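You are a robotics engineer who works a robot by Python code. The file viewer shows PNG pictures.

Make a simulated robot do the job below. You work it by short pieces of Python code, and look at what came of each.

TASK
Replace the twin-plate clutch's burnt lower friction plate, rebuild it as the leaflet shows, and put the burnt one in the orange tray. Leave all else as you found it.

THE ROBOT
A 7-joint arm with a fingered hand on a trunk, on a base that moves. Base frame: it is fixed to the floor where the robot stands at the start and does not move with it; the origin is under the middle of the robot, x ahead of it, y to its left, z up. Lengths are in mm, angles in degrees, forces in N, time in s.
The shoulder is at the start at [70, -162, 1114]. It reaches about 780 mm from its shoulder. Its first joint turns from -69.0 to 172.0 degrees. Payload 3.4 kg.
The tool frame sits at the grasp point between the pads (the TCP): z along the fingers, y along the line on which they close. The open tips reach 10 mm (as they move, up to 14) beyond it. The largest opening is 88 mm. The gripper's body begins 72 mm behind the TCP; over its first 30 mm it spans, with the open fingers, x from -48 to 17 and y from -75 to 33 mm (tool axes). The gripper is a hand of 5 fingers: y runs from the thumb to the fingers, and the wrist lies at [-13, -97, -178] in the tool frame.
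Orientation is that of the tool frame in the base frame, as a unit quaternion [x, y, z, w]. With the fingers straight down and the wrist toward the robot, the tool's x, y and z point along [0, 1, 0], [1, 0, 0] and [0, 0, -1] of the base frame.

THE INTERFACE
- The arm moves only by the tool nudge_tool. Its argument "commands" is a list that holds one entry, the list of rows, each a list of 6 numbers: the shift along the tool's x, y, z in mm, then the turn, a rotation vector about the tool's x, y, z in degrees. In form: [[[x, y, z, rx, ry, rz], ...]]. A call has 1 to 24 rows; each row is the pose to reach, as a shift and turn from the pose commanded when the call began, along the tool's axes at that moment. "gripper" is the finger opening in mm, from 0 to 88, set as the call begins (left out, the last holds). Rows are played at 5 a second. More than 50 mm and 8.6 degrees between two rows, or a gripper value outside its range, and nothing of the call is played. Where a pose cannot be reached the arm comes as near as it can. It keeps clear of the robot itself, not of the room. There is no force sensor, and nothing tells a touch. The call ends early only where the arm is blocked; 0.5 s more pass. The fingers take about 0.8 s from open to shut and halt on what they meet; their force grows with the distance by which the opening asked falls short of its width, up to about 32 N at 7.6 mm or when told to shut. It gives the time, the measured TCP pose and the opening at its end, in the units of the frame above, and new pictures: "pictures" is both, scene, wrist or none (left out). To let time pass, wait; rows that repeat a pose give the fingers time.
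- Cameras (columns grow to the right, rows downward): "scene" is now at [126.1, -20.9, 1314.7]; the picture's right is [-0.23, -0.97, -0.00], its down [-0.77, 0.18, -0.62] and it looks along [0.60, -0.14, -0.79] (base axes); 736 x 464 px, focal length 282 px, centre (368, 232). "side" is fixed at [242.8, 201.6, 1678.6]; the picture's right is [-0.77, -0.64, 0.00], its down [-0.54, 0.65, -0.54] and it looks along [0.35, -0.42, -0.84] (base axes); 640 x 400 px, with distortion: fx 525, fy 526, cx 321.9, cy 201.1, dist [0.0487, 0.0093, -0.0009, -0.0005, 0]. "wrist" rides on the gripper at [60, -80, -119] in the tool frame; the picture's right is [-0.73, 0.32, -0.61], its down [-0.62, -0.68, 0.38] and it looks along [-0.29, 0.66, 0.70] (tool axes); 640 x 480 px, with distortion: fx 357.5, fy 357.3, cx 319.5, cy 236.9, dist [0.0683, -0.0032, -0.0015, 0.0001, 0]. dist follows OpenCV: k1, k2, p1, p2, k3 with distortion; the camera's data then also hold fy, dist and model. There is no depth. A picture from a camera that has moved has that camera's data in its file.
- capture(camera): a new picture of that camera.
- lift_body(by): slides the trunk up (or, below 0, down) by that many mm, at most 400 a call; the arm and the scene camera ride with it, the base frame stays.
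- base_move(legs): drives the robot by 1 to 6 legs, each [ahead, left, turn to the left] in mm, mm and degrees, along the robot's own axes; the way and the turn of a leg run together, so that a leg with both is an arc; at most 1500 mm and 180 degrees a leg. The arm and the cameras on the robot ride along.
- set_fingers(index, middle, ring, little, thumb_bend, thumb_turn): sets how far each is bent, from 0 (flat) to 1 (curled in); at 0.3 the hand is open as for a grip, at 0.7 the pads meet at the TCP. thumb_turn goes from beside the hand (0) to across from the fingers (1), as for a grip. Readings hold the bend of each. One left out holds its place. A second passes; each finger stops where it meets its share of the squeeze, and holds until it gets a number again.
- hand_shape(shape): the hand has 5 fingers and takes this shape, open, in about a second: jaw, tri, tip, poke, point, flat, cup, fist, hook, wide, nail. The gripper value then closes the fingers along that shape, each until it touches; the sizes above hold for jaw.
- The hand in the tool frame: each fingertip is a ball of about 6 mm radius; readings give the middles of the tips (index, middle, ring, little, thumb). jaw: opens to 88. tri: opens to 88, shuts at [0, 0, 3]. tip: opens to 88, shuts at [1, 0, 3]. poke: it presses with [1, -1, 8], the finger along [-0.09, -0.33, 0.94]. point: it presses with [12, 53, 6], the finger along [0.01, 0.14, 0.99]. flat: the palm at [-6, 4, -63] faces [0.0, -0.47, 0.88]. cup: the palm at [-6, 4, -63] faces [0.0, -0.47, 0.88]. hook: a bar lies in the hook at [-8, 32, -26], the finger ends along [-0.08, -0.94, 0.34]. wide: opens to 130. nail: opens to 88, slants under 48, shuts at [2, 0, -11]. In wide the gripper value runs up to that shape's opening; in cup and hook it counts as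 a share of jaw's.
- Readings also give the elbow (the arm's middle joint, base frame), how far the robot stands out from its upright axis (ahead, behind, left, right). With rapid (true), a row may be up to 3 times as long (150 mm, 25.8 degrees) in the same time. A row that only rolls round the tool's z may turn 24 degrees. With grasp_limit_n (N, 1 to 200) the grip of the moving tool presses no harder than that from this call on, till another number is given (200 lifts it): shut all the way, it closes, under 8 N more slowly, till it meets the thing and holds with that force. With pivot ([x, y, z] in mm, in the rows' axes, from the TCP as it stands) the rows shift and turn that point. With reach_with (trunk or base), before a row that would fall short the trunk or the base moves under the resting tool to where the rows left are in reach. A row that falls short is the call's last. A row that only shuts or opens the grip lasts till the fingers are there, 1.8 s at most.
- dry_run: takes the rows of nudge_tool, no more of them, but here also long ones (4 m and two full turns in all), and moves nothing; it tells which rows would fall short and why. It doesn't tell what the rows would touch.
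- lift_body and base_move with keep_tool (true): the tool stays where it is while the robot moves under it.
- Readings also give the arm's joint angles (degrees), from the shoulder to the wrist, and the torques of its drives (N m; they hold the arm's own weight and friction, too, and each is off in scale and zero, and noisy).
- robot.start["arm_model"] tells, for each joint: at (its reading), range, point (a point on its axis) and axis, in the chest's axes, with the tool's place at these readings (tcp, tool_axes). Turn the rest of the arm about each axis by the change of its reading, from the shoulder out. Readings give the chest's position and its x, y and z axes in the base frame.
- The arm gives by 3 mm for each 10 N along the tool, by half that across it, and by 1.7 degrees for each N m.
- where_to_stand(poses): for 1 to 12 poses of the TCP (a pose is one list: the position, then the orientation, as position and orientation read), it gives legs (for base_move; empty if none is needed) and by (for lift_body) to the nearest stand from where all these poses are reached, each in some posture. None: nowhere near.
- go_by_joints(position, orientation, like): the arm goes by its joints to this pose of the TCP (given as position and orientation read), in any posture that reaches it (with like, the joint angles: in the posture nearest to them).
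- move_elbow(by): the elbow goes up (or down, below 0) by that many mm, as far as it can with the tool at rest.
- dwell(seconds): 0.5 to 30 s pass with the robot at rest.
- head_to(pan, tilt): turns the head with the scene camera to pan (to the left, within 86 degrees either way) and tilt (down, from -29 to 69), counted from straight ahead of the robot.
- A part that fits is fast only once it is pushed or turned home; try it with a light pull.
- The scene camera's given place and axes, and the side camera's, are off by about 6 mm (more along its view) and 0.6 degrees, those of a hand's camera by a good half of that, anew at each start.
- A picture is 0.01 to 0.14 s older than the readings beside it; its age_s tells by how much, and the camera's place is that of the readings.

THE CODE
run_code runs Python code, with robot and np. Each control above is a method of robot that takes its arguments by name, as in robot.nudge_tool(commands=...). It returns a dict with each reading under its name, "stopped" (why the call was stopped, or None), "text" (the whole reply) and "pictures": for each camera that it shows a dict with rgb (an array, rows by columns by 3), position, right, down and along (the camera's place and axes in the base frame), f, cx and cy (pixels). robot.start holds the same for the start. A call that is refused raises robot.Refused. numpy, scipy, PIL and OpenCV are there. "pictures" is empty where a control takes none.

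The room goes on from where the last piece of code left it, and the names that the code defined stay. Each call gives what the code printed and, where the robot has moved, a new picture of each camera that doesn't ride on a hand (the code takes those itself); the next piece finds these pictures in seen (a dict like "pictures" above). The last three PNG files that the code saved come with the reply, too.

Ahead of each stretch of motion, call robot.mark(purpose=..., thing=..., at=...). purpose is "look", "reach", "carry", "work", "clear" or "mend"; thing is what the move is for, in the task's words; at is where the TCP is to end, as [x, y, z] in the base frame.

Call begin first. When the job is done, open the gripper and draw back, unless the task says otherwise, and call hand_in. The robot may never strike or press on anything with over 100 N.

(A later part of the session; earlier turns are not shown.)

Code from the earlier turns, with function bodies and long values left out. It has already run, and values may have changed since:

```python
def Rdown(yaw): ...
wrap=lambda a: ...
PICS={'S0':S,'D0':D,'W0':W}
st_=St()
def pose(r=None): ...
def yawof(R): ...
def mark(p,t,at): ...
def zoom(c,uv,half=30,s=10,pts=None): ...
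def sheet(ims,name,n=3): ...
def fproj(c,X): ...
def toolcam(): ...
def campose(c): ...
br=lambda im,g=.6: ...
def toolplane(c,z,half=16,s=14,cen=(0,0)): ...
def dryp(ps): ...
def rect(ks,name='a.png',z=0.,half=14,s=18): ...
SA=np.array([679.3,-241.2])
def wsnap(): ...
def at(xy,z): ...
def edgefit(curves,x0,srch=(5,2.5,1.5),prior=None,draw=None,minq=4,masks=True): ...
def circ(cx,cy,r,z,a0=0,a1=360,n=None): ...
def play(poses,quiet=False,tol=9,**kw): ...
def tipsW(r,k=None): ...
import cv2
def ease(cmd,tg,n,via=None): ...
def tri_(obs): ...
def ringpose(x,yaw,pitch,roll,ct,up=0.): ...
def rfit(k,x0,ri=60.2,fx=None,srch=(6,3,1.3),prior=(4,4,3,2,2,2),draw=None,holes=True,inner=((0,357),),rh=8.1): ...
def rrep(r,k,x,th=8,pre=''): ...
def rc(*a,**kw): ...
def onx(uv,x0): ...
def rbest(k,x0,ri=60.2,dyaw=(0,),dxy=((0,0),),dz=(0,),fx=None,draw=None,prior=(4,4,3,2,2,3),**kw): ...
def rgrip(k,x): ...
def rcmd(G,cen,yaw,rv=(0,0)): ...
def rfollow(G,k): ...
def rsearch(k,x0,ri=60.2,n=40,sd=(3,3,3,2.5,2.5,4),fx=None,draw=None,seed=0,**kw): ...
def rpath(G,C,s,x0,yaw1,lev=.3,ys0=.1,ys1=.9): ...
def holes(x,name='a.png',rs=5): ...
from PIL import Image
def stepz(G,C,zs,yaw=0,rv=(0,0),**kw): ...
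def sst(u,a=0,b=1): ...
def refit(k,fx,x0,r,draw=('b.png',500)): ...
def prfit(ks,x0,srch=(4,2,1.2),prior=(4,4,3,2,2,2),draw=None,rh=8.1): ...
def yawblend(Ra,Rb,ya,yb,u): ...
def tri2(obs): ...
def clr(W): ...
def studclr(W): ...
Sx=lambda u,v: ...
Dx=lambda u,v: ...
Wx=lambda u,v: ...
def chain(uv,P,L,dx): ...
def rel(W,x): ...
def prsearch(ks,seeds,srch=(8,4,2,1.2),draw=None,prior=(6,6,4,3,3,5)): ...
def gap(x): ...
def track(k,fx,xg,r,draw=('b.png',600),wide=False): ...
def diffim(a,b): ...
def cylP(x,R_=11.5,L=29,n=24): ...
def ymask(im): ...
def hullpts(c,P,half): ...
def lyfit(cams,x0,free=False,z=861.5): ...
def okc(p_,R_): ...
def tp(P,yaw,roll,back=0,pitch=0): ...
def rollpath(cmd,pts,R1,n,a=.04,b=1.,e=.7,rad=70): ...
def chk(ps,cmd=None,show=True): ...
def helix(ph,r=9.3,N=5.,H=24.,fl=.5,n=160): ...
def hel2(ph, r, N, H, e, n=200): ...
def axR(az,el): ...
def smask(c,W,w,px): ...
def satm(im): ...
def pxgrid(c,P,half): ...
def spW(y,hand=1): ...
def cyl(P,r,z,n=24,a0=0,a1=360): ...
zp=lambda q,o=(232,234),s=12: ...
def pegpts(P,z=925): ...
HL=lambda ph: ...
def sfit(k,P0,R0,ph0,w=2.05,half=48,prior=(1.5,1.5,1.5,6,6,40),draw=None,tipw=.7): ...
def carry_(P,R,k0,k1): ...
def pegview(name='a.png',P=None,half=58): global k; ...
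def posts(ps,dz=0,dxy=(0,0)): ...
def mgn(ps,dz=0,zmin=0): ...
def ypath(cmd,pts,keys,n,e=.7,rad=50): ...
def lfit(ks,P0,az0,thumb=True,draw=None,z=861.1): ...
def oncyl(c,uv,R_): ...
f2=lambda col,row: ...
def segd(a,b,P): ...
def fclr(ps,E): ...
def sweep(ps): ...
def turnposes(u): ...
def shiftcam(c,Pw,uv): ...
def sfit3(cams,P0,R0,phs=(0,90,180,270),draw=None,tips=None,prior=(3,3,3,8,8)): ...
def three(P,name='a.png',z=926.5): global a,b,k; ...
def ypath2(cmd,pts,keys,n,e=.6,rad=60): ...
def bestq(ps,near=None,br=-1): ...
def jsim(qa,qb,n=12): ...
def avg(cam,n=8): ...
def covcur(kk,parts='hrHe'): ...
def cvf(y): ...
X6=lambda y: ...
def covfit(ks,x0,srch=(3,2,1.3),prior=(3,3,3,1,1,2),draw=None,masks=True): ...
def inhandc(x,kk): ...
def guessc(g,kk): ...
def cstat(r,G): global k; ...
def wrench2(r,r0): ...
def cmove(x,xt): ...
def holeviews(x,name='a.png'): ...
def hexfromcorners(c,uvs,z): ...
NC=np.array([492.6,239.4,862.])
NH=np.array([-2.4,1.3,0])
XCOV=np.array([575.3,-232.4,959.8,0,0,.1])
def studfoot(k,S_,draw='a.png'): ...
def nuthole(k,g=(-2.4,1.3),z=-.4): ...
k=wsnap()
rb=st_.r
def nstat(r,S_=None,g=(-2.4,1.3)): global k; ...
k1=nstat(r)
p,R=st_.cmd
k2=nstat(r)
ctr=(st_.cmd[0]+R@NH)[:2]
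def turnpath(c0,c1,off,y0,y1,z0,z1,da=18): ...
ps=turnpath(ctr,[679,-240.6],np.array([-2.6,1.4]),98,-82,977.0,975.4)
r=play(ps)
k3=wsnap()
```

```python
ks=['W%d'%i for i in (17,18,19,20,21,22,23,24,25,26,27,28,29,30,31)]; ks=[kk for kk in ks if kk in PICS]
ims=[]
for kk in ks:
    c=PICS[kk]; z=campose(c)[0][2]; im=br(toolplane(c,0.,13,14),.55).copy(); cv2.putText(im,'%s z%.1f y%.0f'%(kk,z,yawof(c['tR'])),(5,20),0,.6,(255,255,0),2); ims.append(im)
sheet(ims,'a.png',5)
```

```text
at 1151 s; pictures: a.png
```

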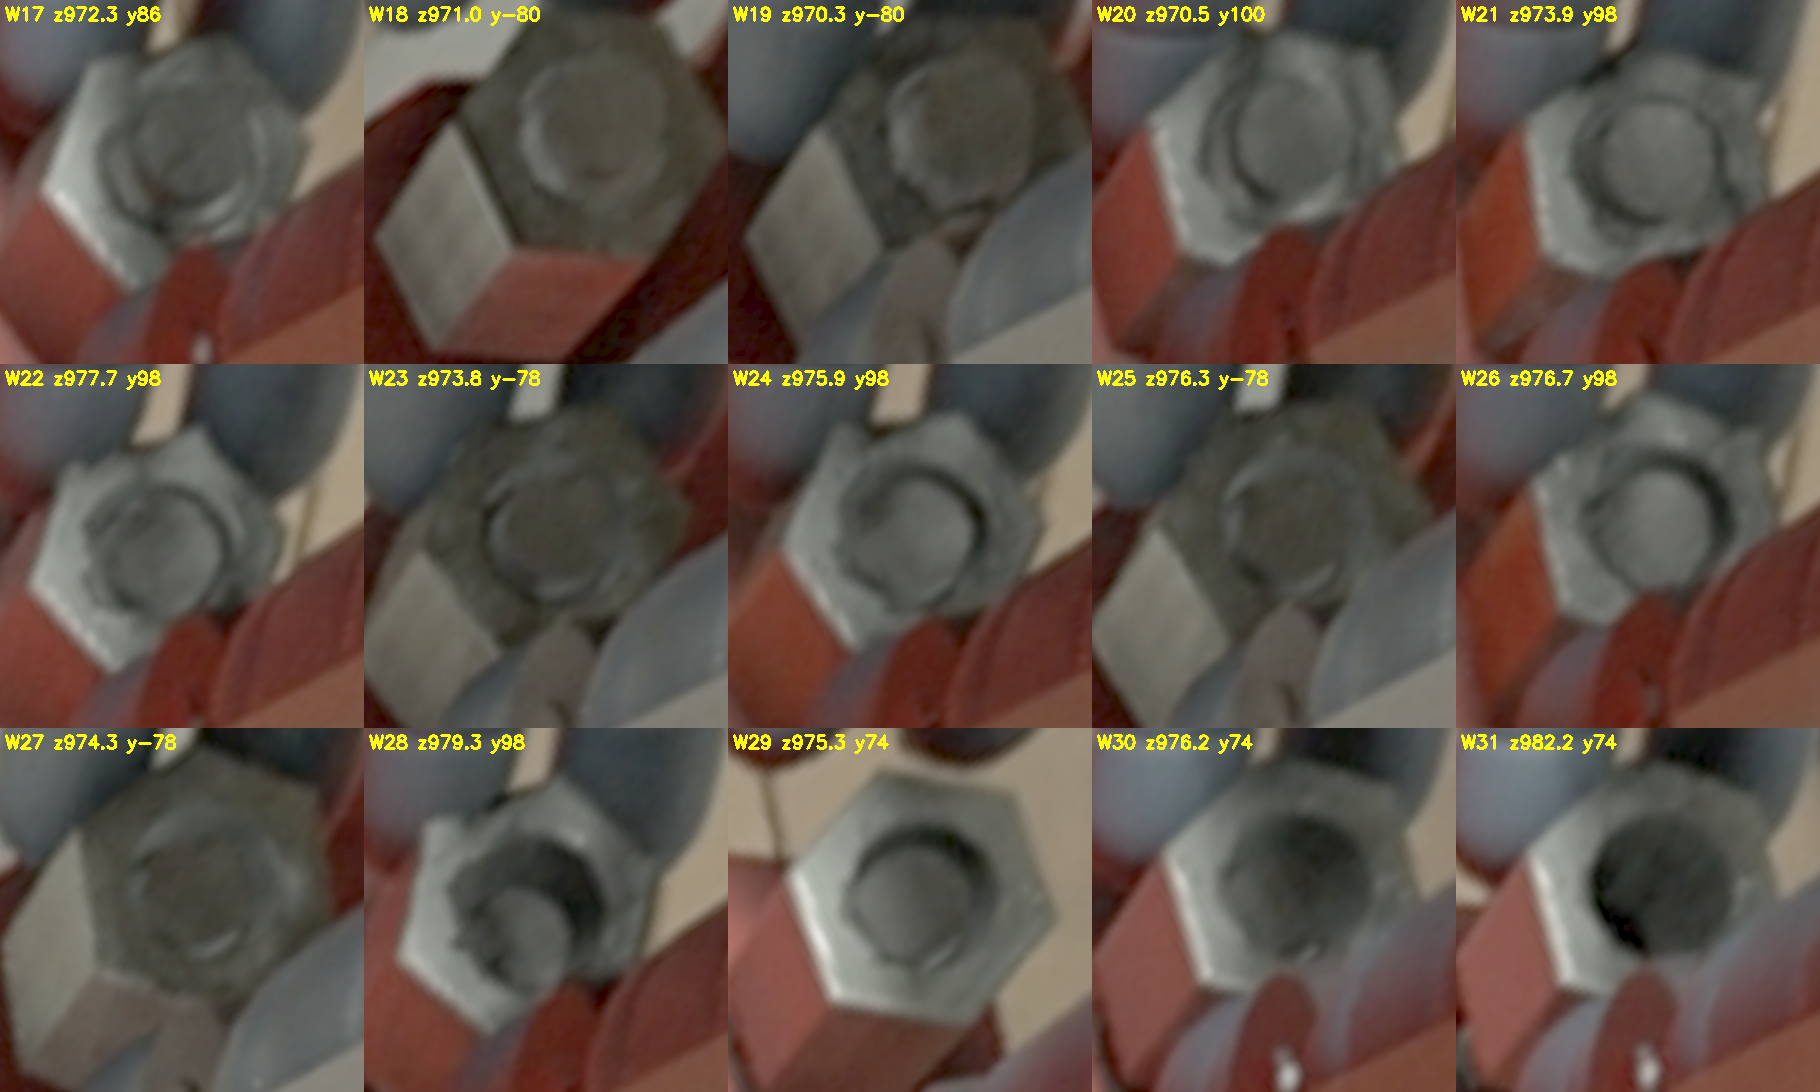

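```python
def studtop(k,z=0.):
    """offset of the stud's top from the nut's hole, in the tool plane -> depth of stud top under the nut's top"""
    im=br(toolplane(PICS[k],z,13,16),.55).copy(); cv2.putText(im,'%s z%.1f y%.0f'%(k,campose(PICS[k])[0][2],yawof(PICS[k]['tR'])),(5,20),0,.6,(255,255,0),2); return im
def screw(c0,c1,y0,y1,z0,dz,off=(-2,1.2),grip=9,op=28,lim=None,pics=None,ycur=None,da=18,zb=None):
    p,R=st_.cmd; y=y1 if ycur is None else ycur; off=np.array(off,float)
    play([(p,R)],gripper=op,quiet=True)
    if pics is not None and zb: pics.append(wsnap())
    n=max(1,int(np.ceil(abs(y-y0)/22.6))); t=at(c0,z0)-Rdown(y0)@np.r_[off,0]
    ps=[(p+(t-p)*i/n,Rdown(y+(y0-y)*i/n)) for i in range(1,n+1)]
    play(ps,quiet=True)
    if pics is not None: pics.append(wsnap())
    kw={} if lim is None else dict(grasp_limit_n=lim)
    r=play([st_.cmd],gripper=grip,quiet=True,**kw); g0=r['finger_gap']
    r=play(turnpath(c0,c1,off,y0,y1,z0,z0-dz,da),quiet=True); print('stroke z %.1f'%z0,'gap',g0,r['finger_gap'],'err',np.round(pose()[0]-st_.cmd[0],1),'yaw',round(yawof(pose()[1]),1),'t',r['time'])
    if pics is not None: pics.append(wsnap())
    return r
ks=[]; CA0,CA1=np.array([678.2,-239.6]),np.array([678.2,-240.9])
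r=screw(CA0,CA1,98,-82,977.2,1.5,pics=ks)
sheet([studtop(kk) for kk in [k3]+ks],'a.png',3)
```

```text
stroke z 977.2 gap 13.0 12.1 err [ 0.9 -0.2 -0.3] yaw -82.4 t 1159.4
at 1159 s; pictures: scene, side, a.png
```

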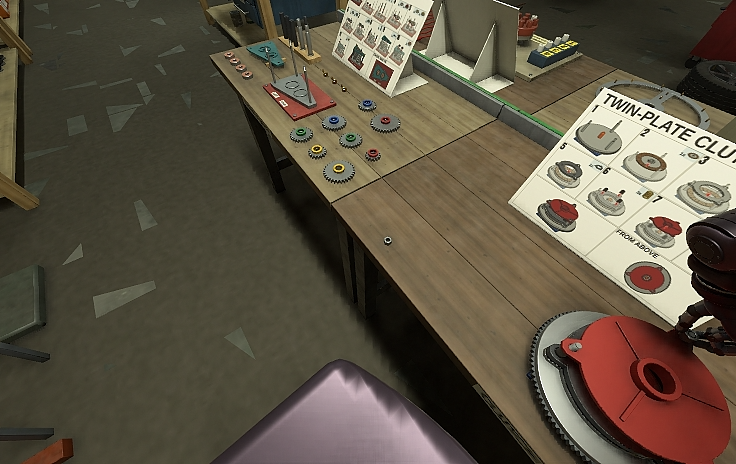

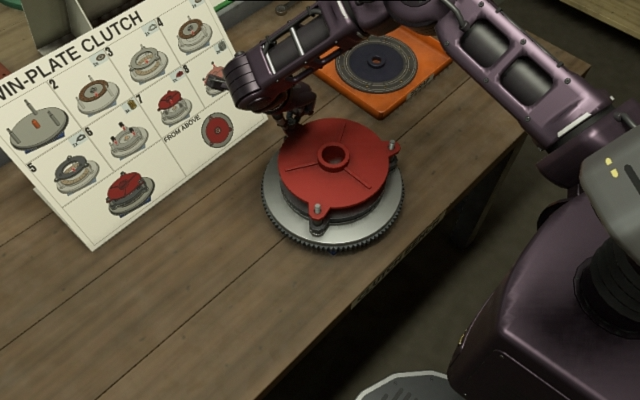

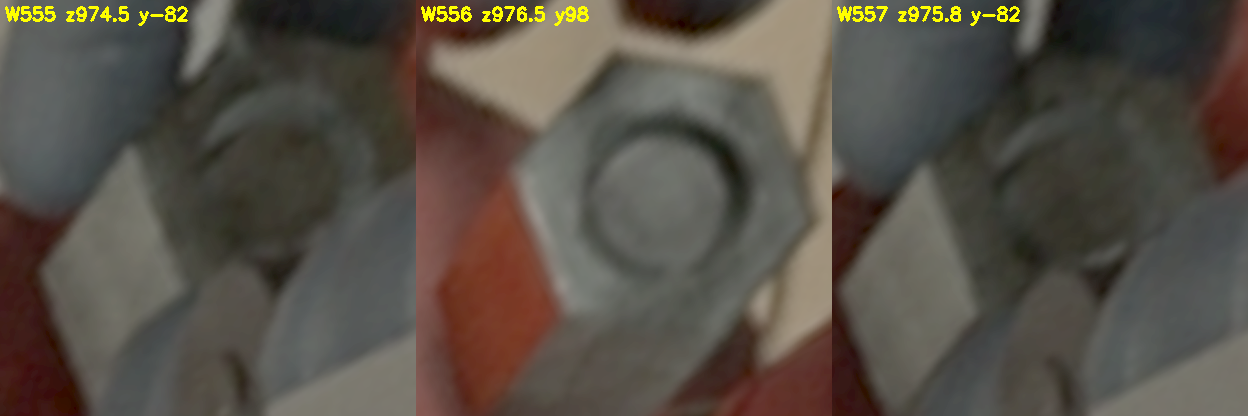

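```python
def nutdepth(k,g=(-2,1.2),zt=0.,dz0=0.):
    """fit the nut's top hexagon and the stud's top in the tool frame; returns nut top minus stud top and the flats' angle"""
    tc=dict(toolcam()); tc['rgb']=PICS[k]['rgb']; best=None
    def hx(x,i):
        a0,a1=np.radians(x[3]+60*i-30),np.radians(x[3]+60*i+30); A,B=9.75*np.array([np.cos(a0),np.sin(a0)]),9.75*np.array([np.cos(a1),np.sin(a1)]); t=np.linspace(.15,.85,8)[:,None]
        return np.c_[x[:2]+A+(B-A)*t,np.full(8,x[2])]
    for fn in (0,20,40):
      for d0 in (dz0-1,dz0+1):
        cur=[(tc,lambda x,i=i:hx(x,i)) for i in range(6)]+[(tc,lambda x:circ(x[0],x[1],4.15,x[2]+x[4],0,357,40))]
        x,info=edgefit(cur,[g[0],g[1],zt,fn,d0],srch=(3,2,1.2),prior=[2,2,1,20,3],minq=2,masks=False)
        sc=sum((float(t.split(':')[1])+(1 if int(t.split(':')[0])<4 else 0)) if ':' in t else 2 for t in info.split())
        if best is None or sc<best[0]: best=(sc,x,info)
    x=best[1]; fnw=(yawof(PICS[k]['tR'])+90-x[3])%60
    return np.round(x,2),round(fnw,1),round(best[0],2)
print(nutdepth('W556',dz0=.7))
ks=[]
for i in range(4): r=screw(CA0,CA1,98,-82,976.1-.75*i,1.0,pics=ks)
for i,kk in enumerate(ks[::2]): print(kk,nutdepth(kk,dz0=-.75*i))
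sheet([studtop(kk) for kk in ks[::2]+ks[1::2]],'a.png',4)
```

```text
(array([ -1.83,  -0.12,  -1.44, -15.93,   0.77]), np.float64(24.2), 1.61)
stroke z 976.1 gap 14.0 11.6 err [ 1.2 -0.4 -0.8] yaw -82.4 t 1168.1
stroke z 975.4 gap 11.4 10.3 err [ 1.4  0.  -0.4] yaw -82.2 t 1176.7
stroke z 974.6 gap 11.8 12.0 err [1.7 0.1 0.6] yaw -82.2 t 1184.2
stroke z 973.9 gap 13.9 12.5 err [ 0.6 -0.8 -1.6] yaw -82.2 t 1193.0
W558 (array([ -0.52,   1.  ,  -2.51, -15.69,   1.66]), np.float64(23.4), 1.39)
W560 (array([-3.15,  0.85, -0.58, 40.87, -1.22]), np.float64(26.8), 1.97)
W562 (array([-2.53,  0.61, -0.32, 41.62, -1.89]), np.float64(26.4), 1.4)
W564 (array([ -1.08,   1.87,  -0.23, -15.68,  -2.33]), np.float64(23.4), 1.97)
at 1193 s; pictures: scene, side, a.png
```

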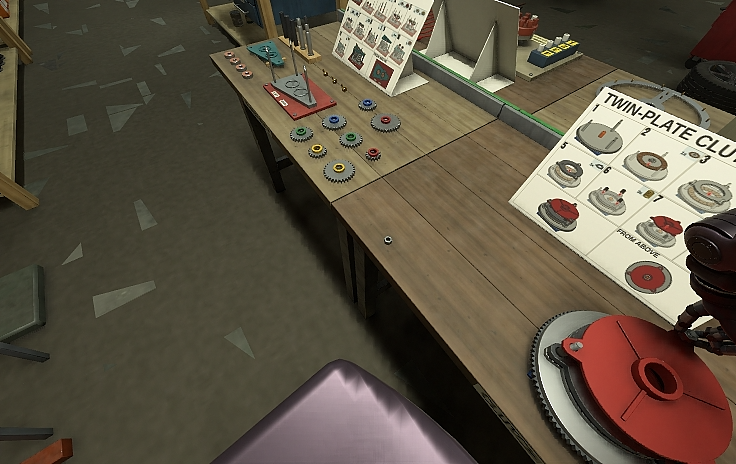

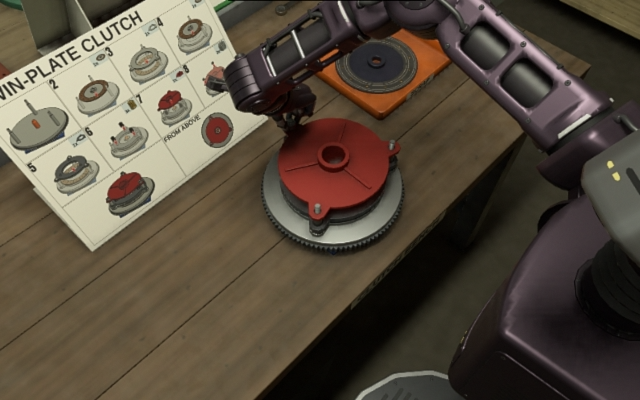

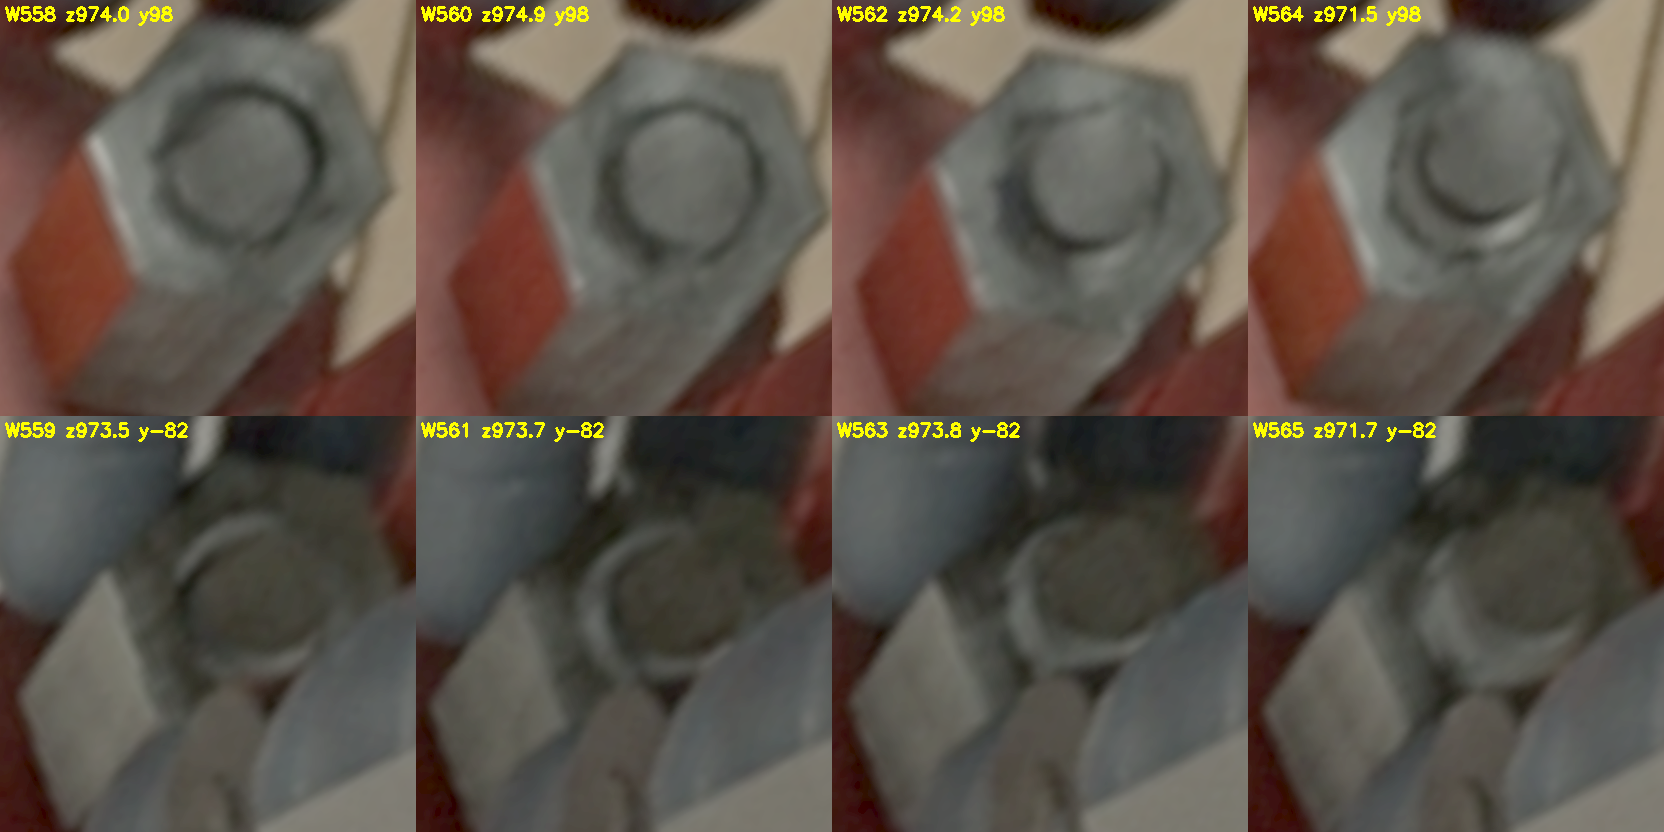

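```python
for kk,g in (('W35',(-1.2,.2)),('W18',(-3,3)),('W565',(-2.5,1.5))): print(kk,nutdepth(kk,g,dz0=-3.5))
ks=[]
r=screw(CA0,CA1,98,-82,973.0,1.0,pics=ks)
for kk in ks: print(kk,nutdepth(kk,dz0=-3.5))
sheet([studtop(kk) for kk in ks+['W35','W18']],'a.png',4)
```

```text
W35 (array([-0.72, -0.24, -0.59, 30.71, -2.02]), np.float64(25.5), 2.14)
W18 (array([-1.73,  1.5 , -2.78, 34.56, -1.28]), np.float64(35.5), 1.12)
W565 (array([ -2.63,   0.43,  -0.98, -14.35,  -5.16]), np.float64(22.1), 4.63)
stroke z 973.0 gap 14.6 9.4 err [ 1.4 -0.3  0.6] yaw -82.0 t 1203.0
W566 (array([-2.24,  0.7 , -1.3 , 37.97, -3.03]), np.float64(29.9), 1.73)
W567 (array([-3.51,  2.02,  0.28, 24.35, -1.86]), np.float64(43.7), 4.92)
at 1203 s; pictures: scene, side, a.png
```

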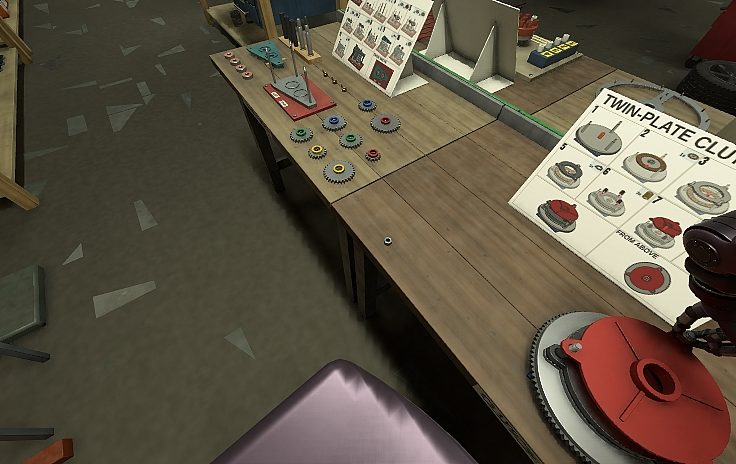

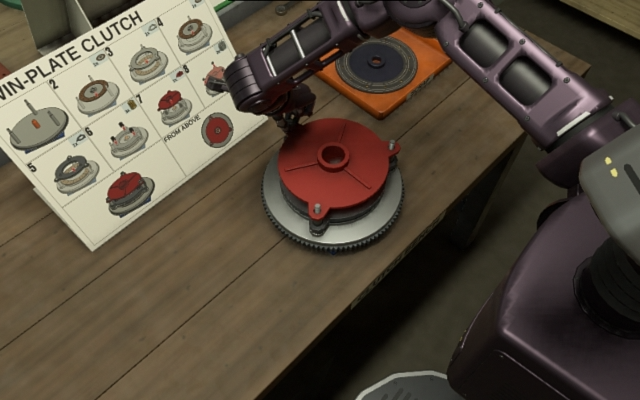

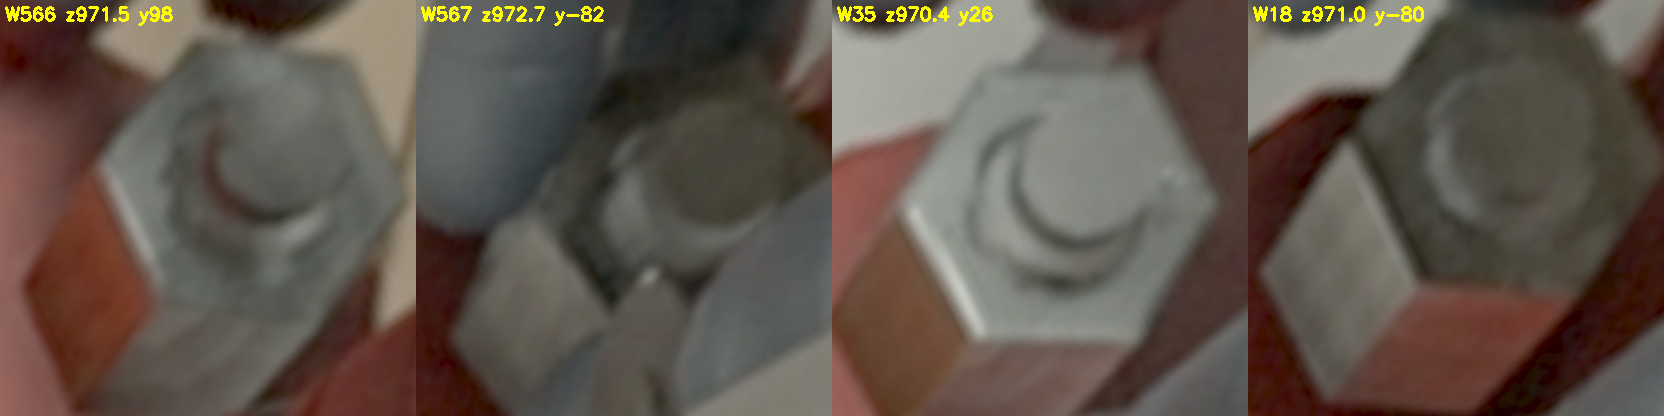

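```python
p,R=st_.cmd
play([(p,R)],gripper=28,quiet=True); k1=wsnap()
print(k1,nutdepth(k1,dz0=-3)); sheet([studtop(kk) for kk in ('W566',k1)],'a.png',2)
```

```text
W568 (array([-2.43,  0.04, -0.35, 22.93, -1.67]), np.float64(45.1), 2.01)
at 1204 s; pictures: scene, side, a.png
```

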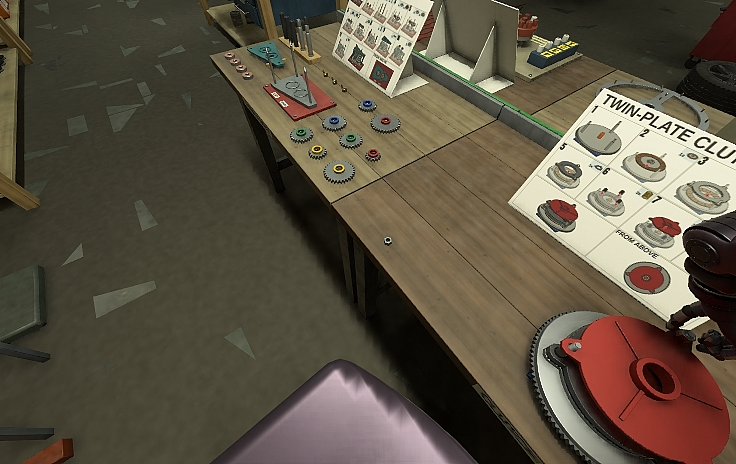

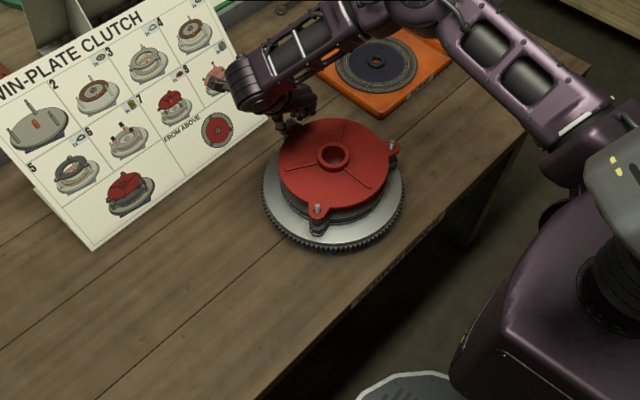

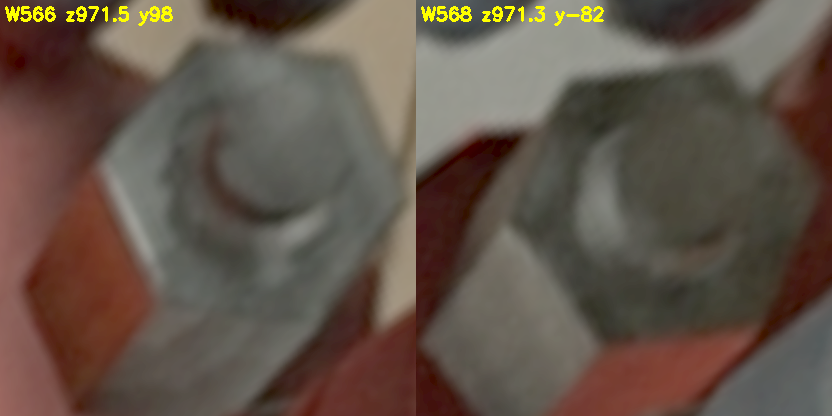

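```python
def tighten(c,y0,y1,z,ycur,lim=18,off=(-1.2,.8)):
    global rb
    p,R=st_.cmd; off=np.array(off,float); n=max(1,int(np.ceil(abs(ycur-y0)/20))); t=at(c,z)-Rdown(y0)@np.r_[off,0]
    play([(p+(t-p)*i/n,Rdown(ycur+(y0-ycur)*i/n)) for i in range(1,n+1)],quiet=True); ka=wsnap()
    r=play([st_.cmd],gripper=7,grasp_limit_n=lim,quiet=True); rb=r
    r=play(turnpath(c,c,off,y0,y1,z,z,10),quiet=True); kb=wsnap(); print('turned: yaw',round(yawof(pose()[1]),1),'gap',r['finger_gap'],'F',np.round(wrench2(r,rb),2)); rb=r
    r=play([(st_.cmd[0]+[0,0,dz],st_.cmd[1]) for dz in (1.5,3)],quiet=True); kc=wsnap(); print('pull: err',np.round(pose()[0]-st_.cmd[0],1),'F',np.round(wrench2(r,rb),2))
    r=play([st_.cmd],gripper=29,grasp_limit_n=9,quiet=True); kd=wsnap()
    for kk in (ka,kd): print(kk,nutdepth(kk,dz0=-2.5,zt=0 if kk==ka else 3,g=off))
    sheet([studtop(kk) for kk in (ka,kb,kc,kd)],'a.png',4)
tighten(np.array([678.6,-240.8]),-15,-55,971.3,-82)
```

```text
turned: yaw -55.1 gap 11.0 F [ 5.28  1.12  2.14  0.13  0.67 -0.26]
pull: err [-1.1 -0.5 -3.5] F [-1.83 -0.84  4.53  0.6  -0.74  0.4 ]
W569 (array([ 0.15,  0.26, -3.3 , 29.78, -2.17]), np.float64(45.3), 1.84)
W572 (array([-2.31,  2.3 ,  2.58, 50.04,  2.03]), np.float64(44.9), 1.6)
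at 1212 s; pictures: scene, side, a.png
```

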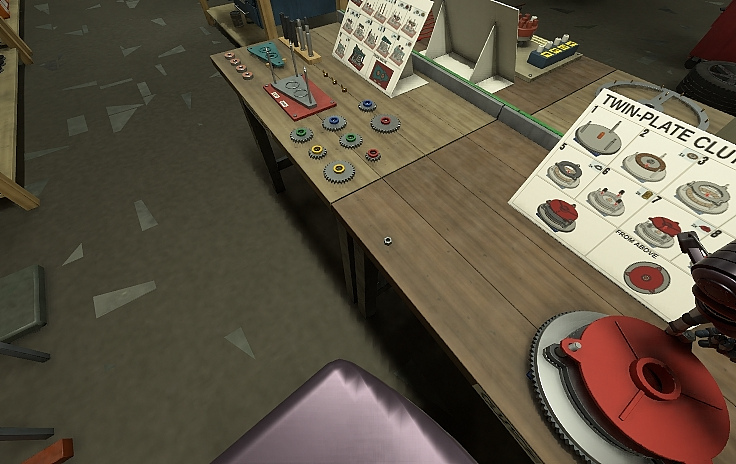

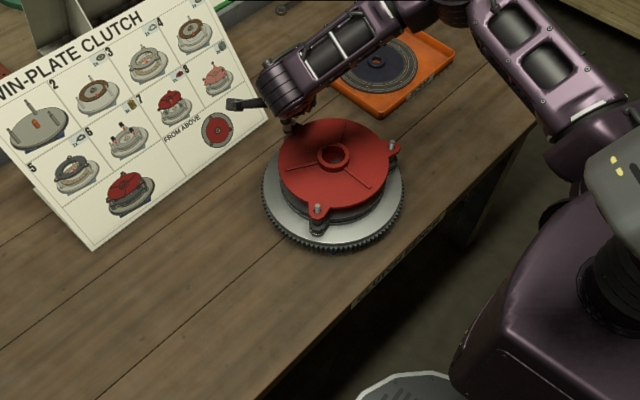

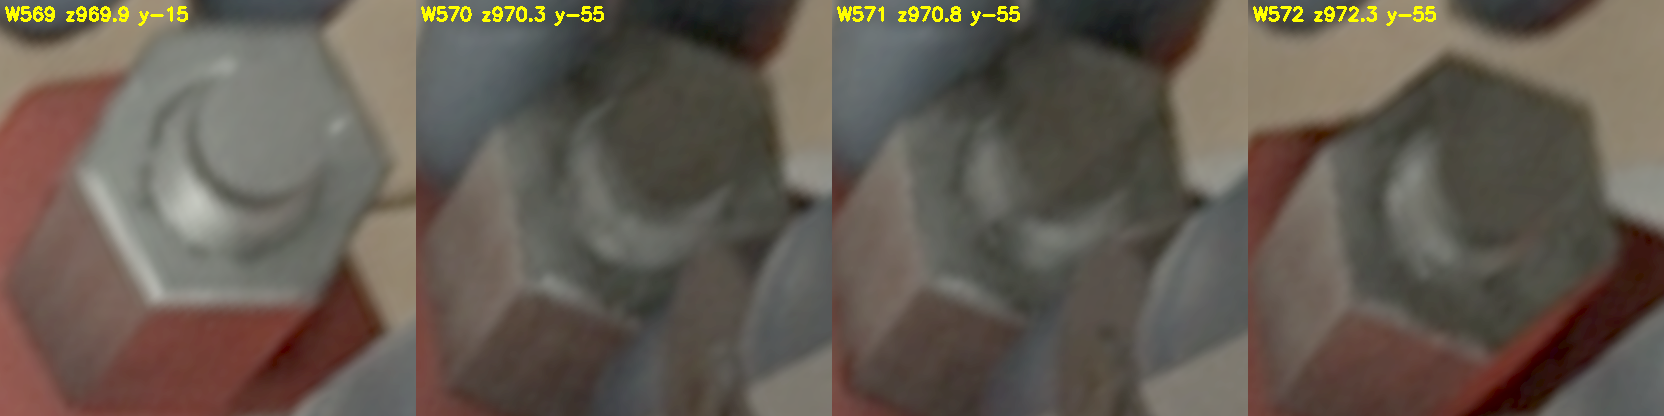

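```python
sheet([br(PICS[kk]['rgb'],.65) for kk in ('W566','W568','W569','W572')],'a.png',2)
p0=st_.cmd[0]; cands={}
for yn in (89,29):
    tg=(at(NC,890),Rdown(yn))
    ps=ypath2(st_.cmd,[p0+[0,2,40],[600,0,1005],tg[0]+[6,-14,40],tg[0]],[(0,-55,0),(.05,-55,0),(.8,yn,0),(1,yn,0)],22,e=.5,rad=50)
    print(yn,chk(ps,show=False),dryp(ps+[(at(NC,860),Rdown(yn))]).split('fingertips')[0]); cands[yn]=ps
```

```text
89 [42.  10.3] every row is in reach

29 [35.2  6.9] would fall short: row 22, 23 (row 22: the arm would meet the robot's body; short by 21.0 mm and 0.0 degrees; no clear posture reaches the last pose from here; it does with the base 71.0 mm ahead and 71.0 to the left; it does with the tool turned by [13.0, 7.0, 0.0] degrees about the base axes; with reach_with the robot looks for a place from which the rows are in reach)
at 1212 s; pictures: scene, side, a.png
```

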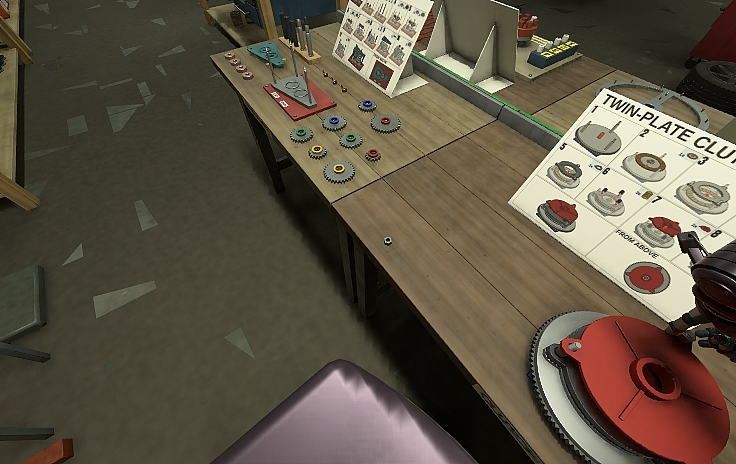

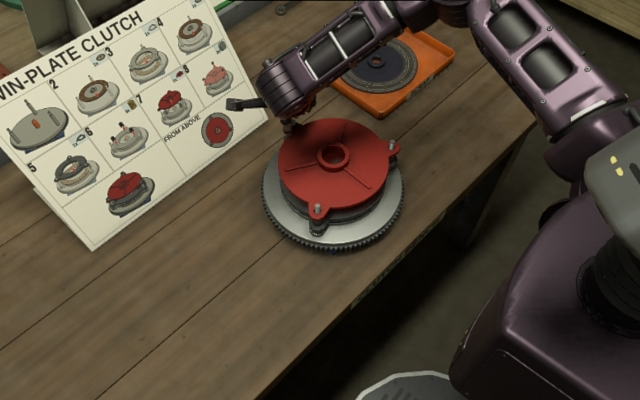

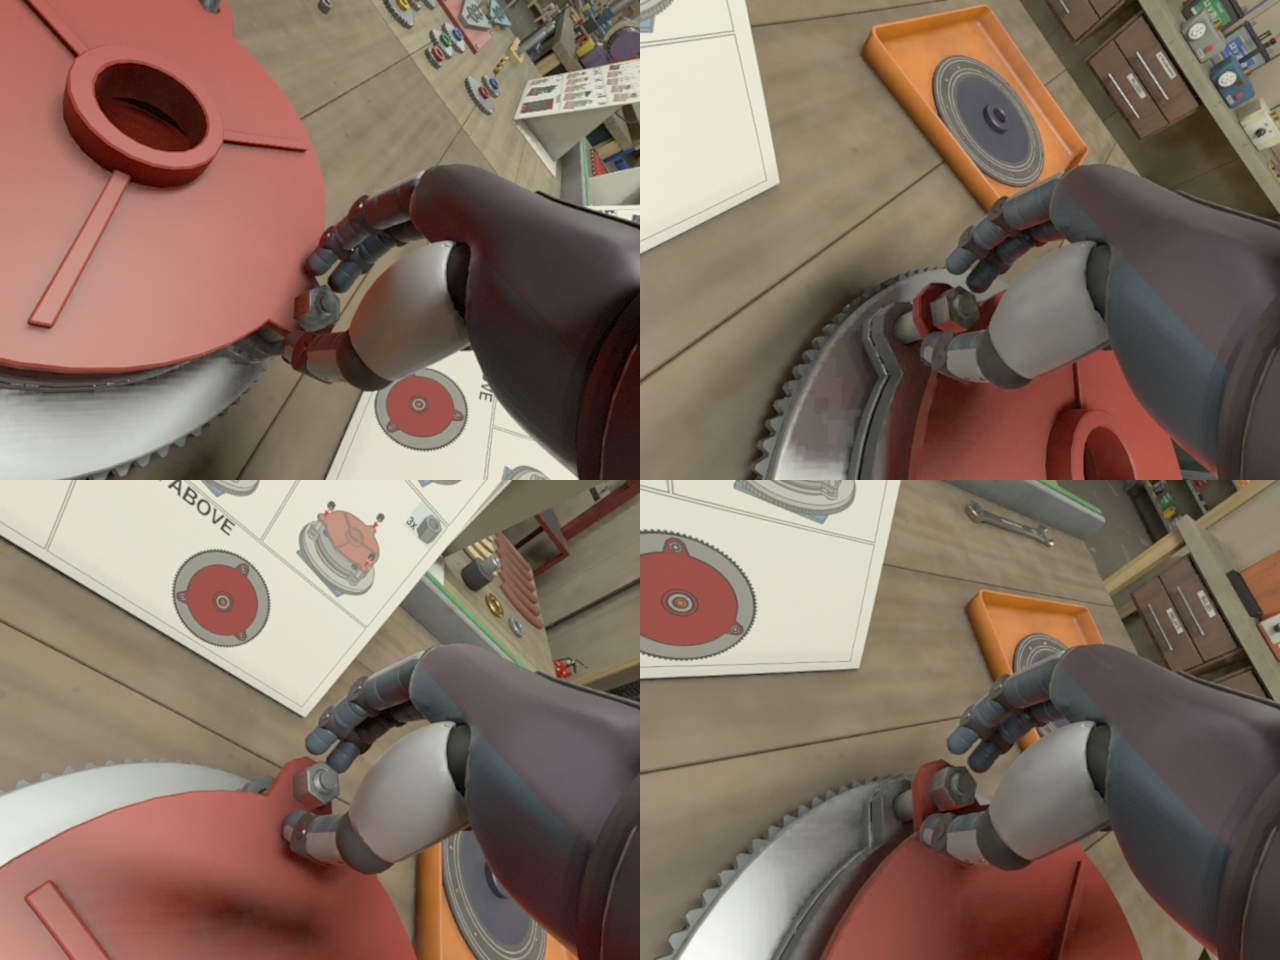

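```python
tg=(at(NC,890),Rdown(89))
ps=ypath2(st_.cmd,[p0+[0,2,40],[600,0,1005],tg[0]+[6,-14,40],tg[0]],[(0,-55,0),(.04,-55,0),(.25,-18,0),(.7,62,0),(.96,89,0),(1,89,0)],24,e=.3,rad=50)
m=chk(ps); t=dryp(ps); print(m,t)
if m[1]<8.55 and t.startswith('every'):
    mark('reach','nut',at(NC,861)); r=play(ps); k=wsnap(); print(k,campose(PICS[k])[0],r['elbow'])
    c=PICS[k]; Image.fromarray(br(c['rgb'],.6)).resize((1280,960),Image.BICUBIC).save('c.png'); sheet([zoom(c,fproj(c,NC[None])[0],30,10)],'a.png',1)
```

```text
[ 677. -231. 1003.] 31 0.3 cam [ 679. -131. 1122.] stud 14 zmin 1000
[ 670. -210. 1013.] 23 4.3 cam [ 665. -110. 1132.] stud 22 zmin 1009
[ 664. -193. 1013.] 18 5.7 cam [ 649.  -94. 1132.] stud 31 zmin 1009
[ 659. -177. 1012.] 17 6.4 cam [ 633.  -80. 1131.] stud 43 zmin 1008
[ 654. -161. 1011.] 17 6.8 cam [ 617.  -68. 1130.] stud 58 zmin 1008
[ 648. -144. 1011.] 18 7.1 cam [ 600.  -57. 1130.] stud 75 zmin 1007
[ 642. -125. 1010.] 21 7.1 cam [ 583.  -44. 1129.] stud 85 zmin 1006
[ 634. -103. 1009.] 23 7.2 cam [ 566.  -30. 1128.] stud 83 zmin 1005
[ 627.  -82. 1008.] 23 7.4 cam [ 550.  -18. 1127.] stud 86 zmin 1004
[ 620.  -60. 1007.] 23 7.6 cam [ 535.   -7. 1126.] stud 93 zmin 1004
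[ 613.  -39. 1006.] 23 7.7 cam [ 522.    2. 1125.] stud 103 zmin 1003
[ 605.  -17. 1004.] 23 7.7 cam [ 509.   11. 1123.] stud 115 zmin 1001
[ 597.    4. 1001.] 23 7.7 cam [ 498.   19. 1120.] stud 129 zmin 997
[588.  26. 996.] 24 7.6 cam [ 488.   27. 1115.] stud 144 zmin 992
[579.  47. 989.] 24 7.5 cam [ 480.   36. 1108.] stud 160 zmin 986
[569.  69. 982.] 25 7.2 cam [ 472.   45. 1101.] stud 178 zmin 978
[559.  91. 975.] 26 6.9 cam [ 465.   56. 1094.] stud 198 zmin 971
[548. 115. 967.] 27 6.4 cam [ 459.   70. 1086.] stud 221 zmin 963
[538. 138. 959.] 26 6.2 cam [ 454.   83. 1078.] stud 242 zmin 955
[528. 159. 952.] 25 6.0 cam [ 451.   96. 1071.] stud 263 zmin 948
[519. 181. 945.] 25 5.5 cam [ 447.  111. 1064.] stud 284 zmin 941
[508. 204. 936.] 27 4.6 cam [ 443.  128. 1055.] stud 308 zmin 932
[499. 226. 917.] 30 2.8 cam [ 437.  147. 1036.] stud 330 zmin 914
[493. 239. 890.] 31 0.2 cam [ 431.  160. 1009.] stud 344 zmin 886
[31.3  7.7] every row is in reach
fingertips at the last pose, as now bent (base frame): [[486.0, 259.0, 889.0], [501.0, 259.0, 888.0], [514.0, 233.0, 939.0], [523.0, 231.0, 943.0], [492.0, 217.0, 889.0]]
t=1218.1 p [494.  238.2 893.1] yaw 88.9 z-ax [-0.57  0.35] gap 28.2 q [68.2, -16.9, -96.5, 64.4, 75.9, -44.1, -7.0]  
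   err [ 1.4 -1.2  3.1] [ 0.35  0.57 -0.15]
W573 [494.87 238.19 892.91] [454.5, -113.0, 1117.7]
at 1218 s; pictures: scene, side, c.png, a.png
```

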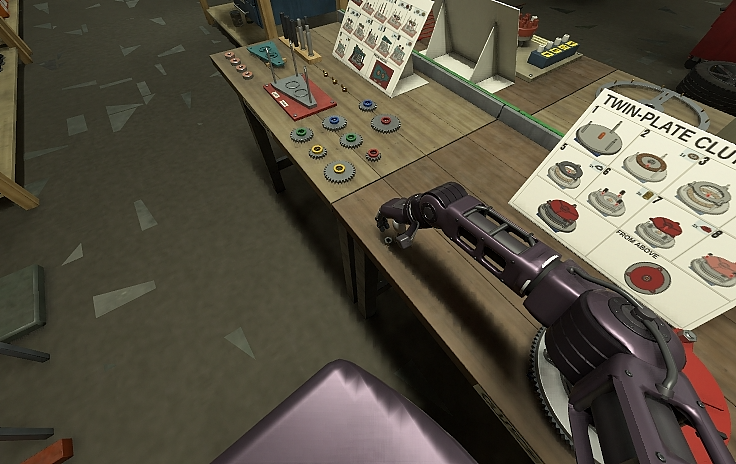

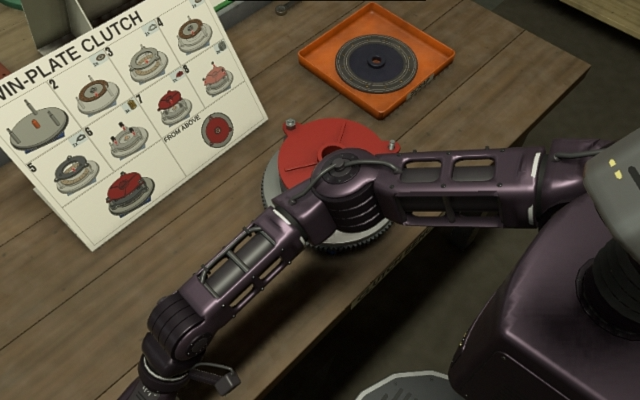

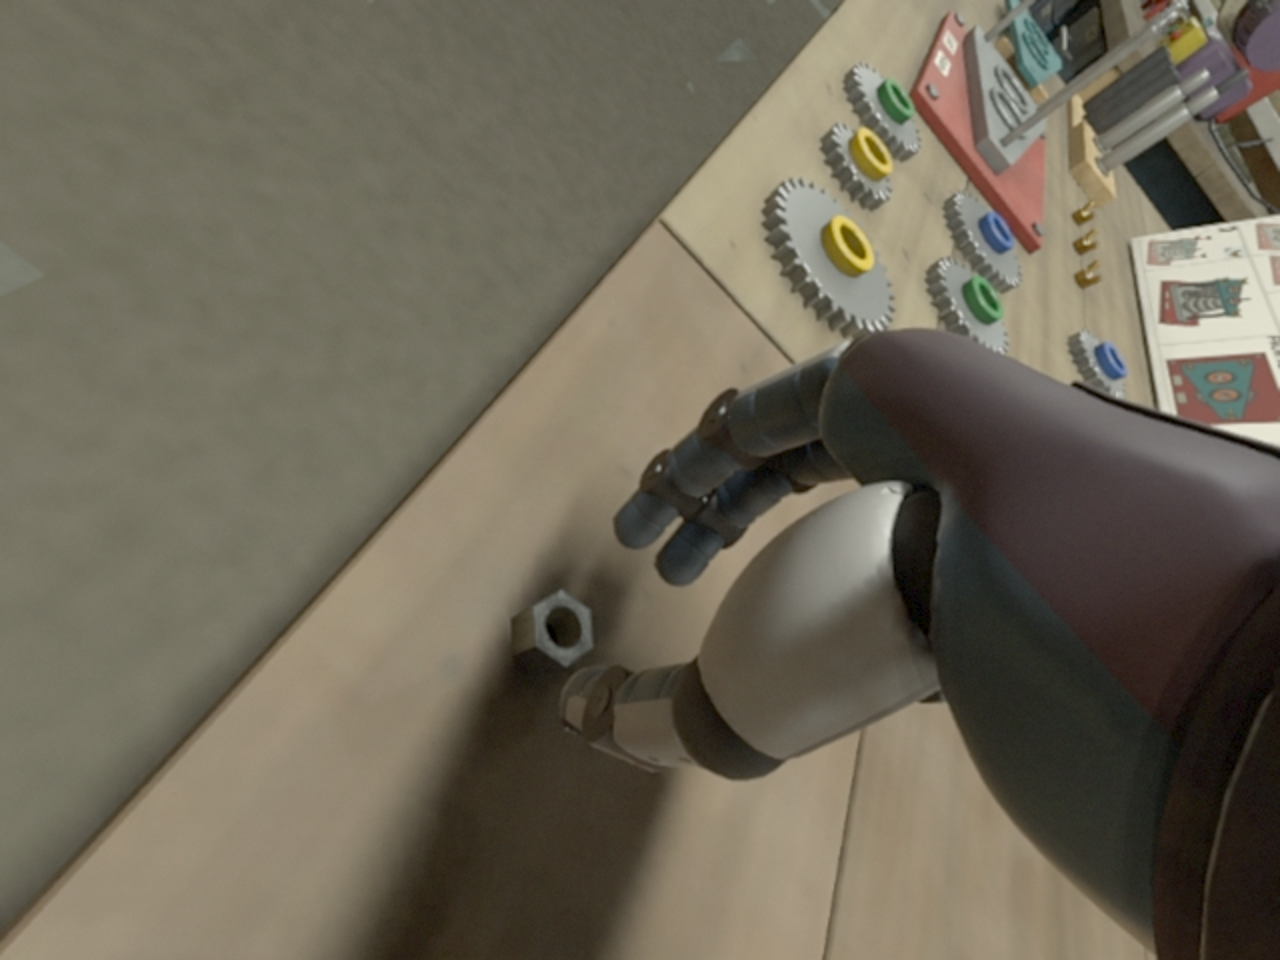

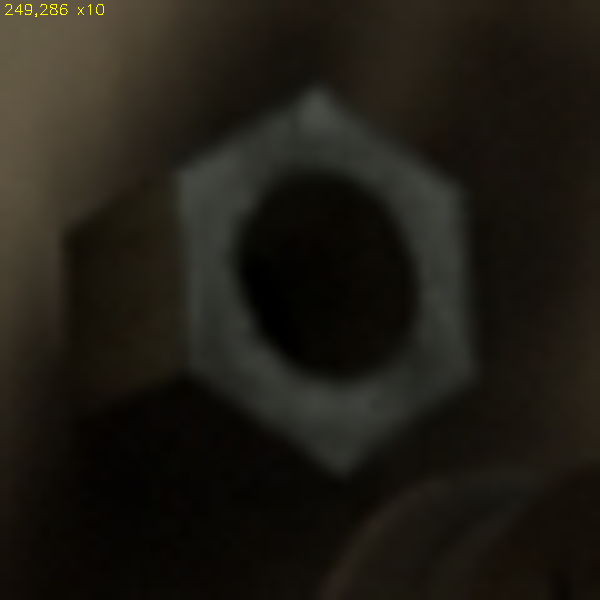

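```python
o=hexfromcorners(PICS[k],zp([(319,85),(466,190),(478,374),(342,478),(190,372),(178,175)],(249,286),10),862); print(o)
d=campose(PICS[k])[0]-st_.cmd[0]; d[2]=2.6; R=Rdown(89+wrap(6*(o[1]-89))/6*.5-3)
tg=(np.r_[o[0],862-1.2]-d*[.8,.8,1]-R@[-1,.6,0],R); ps=ease(st_.cmd,tg,5); t=dryp(ps); print(t)
if t.startswith('every'):
    r=play(ps); k=wsnap(); print(campose(PICS[k])[0],tipsW(r,k)[[0,1,4]],r['elbow'],fclr(st_.cmd,np.array(r['elbow']))); rect([k],'a.png',z=-.6,half=18,s=18)
```

```text
(array([493.6, 241.4]), np.float64(31.0), np.float64(9.79))
every row is in reach
fingertips at the last pose, as now bent (base frame): [[484.0, 262.0, 857.0], [499.0, 261.0, 856.0], [512.0, 234.0, 907.0], [520.0, 233.0, 912.0], [489.0, 220.0, 857.0]]
t=1219.5 p [490.6 243.  861.4] yaw 87.1 z-ax [-0.68  0.13] gap 28.2 q [60.1, -18.4, -92.0, 59.7, 67.8, -45.8, -9.2]  
   err [-0.15  1.18  3.2 ] [0.13 0.68 0.14]
[489.58 240.55 860.28] [[483.2 260.4 857.3]
 [499.7 260.  856.4]
 [488.1 218.5 857.5]] [435.3, -105.7, 1086.4] 142.2735696041832
at 1219 s; pictures: scene, side, a.png
```

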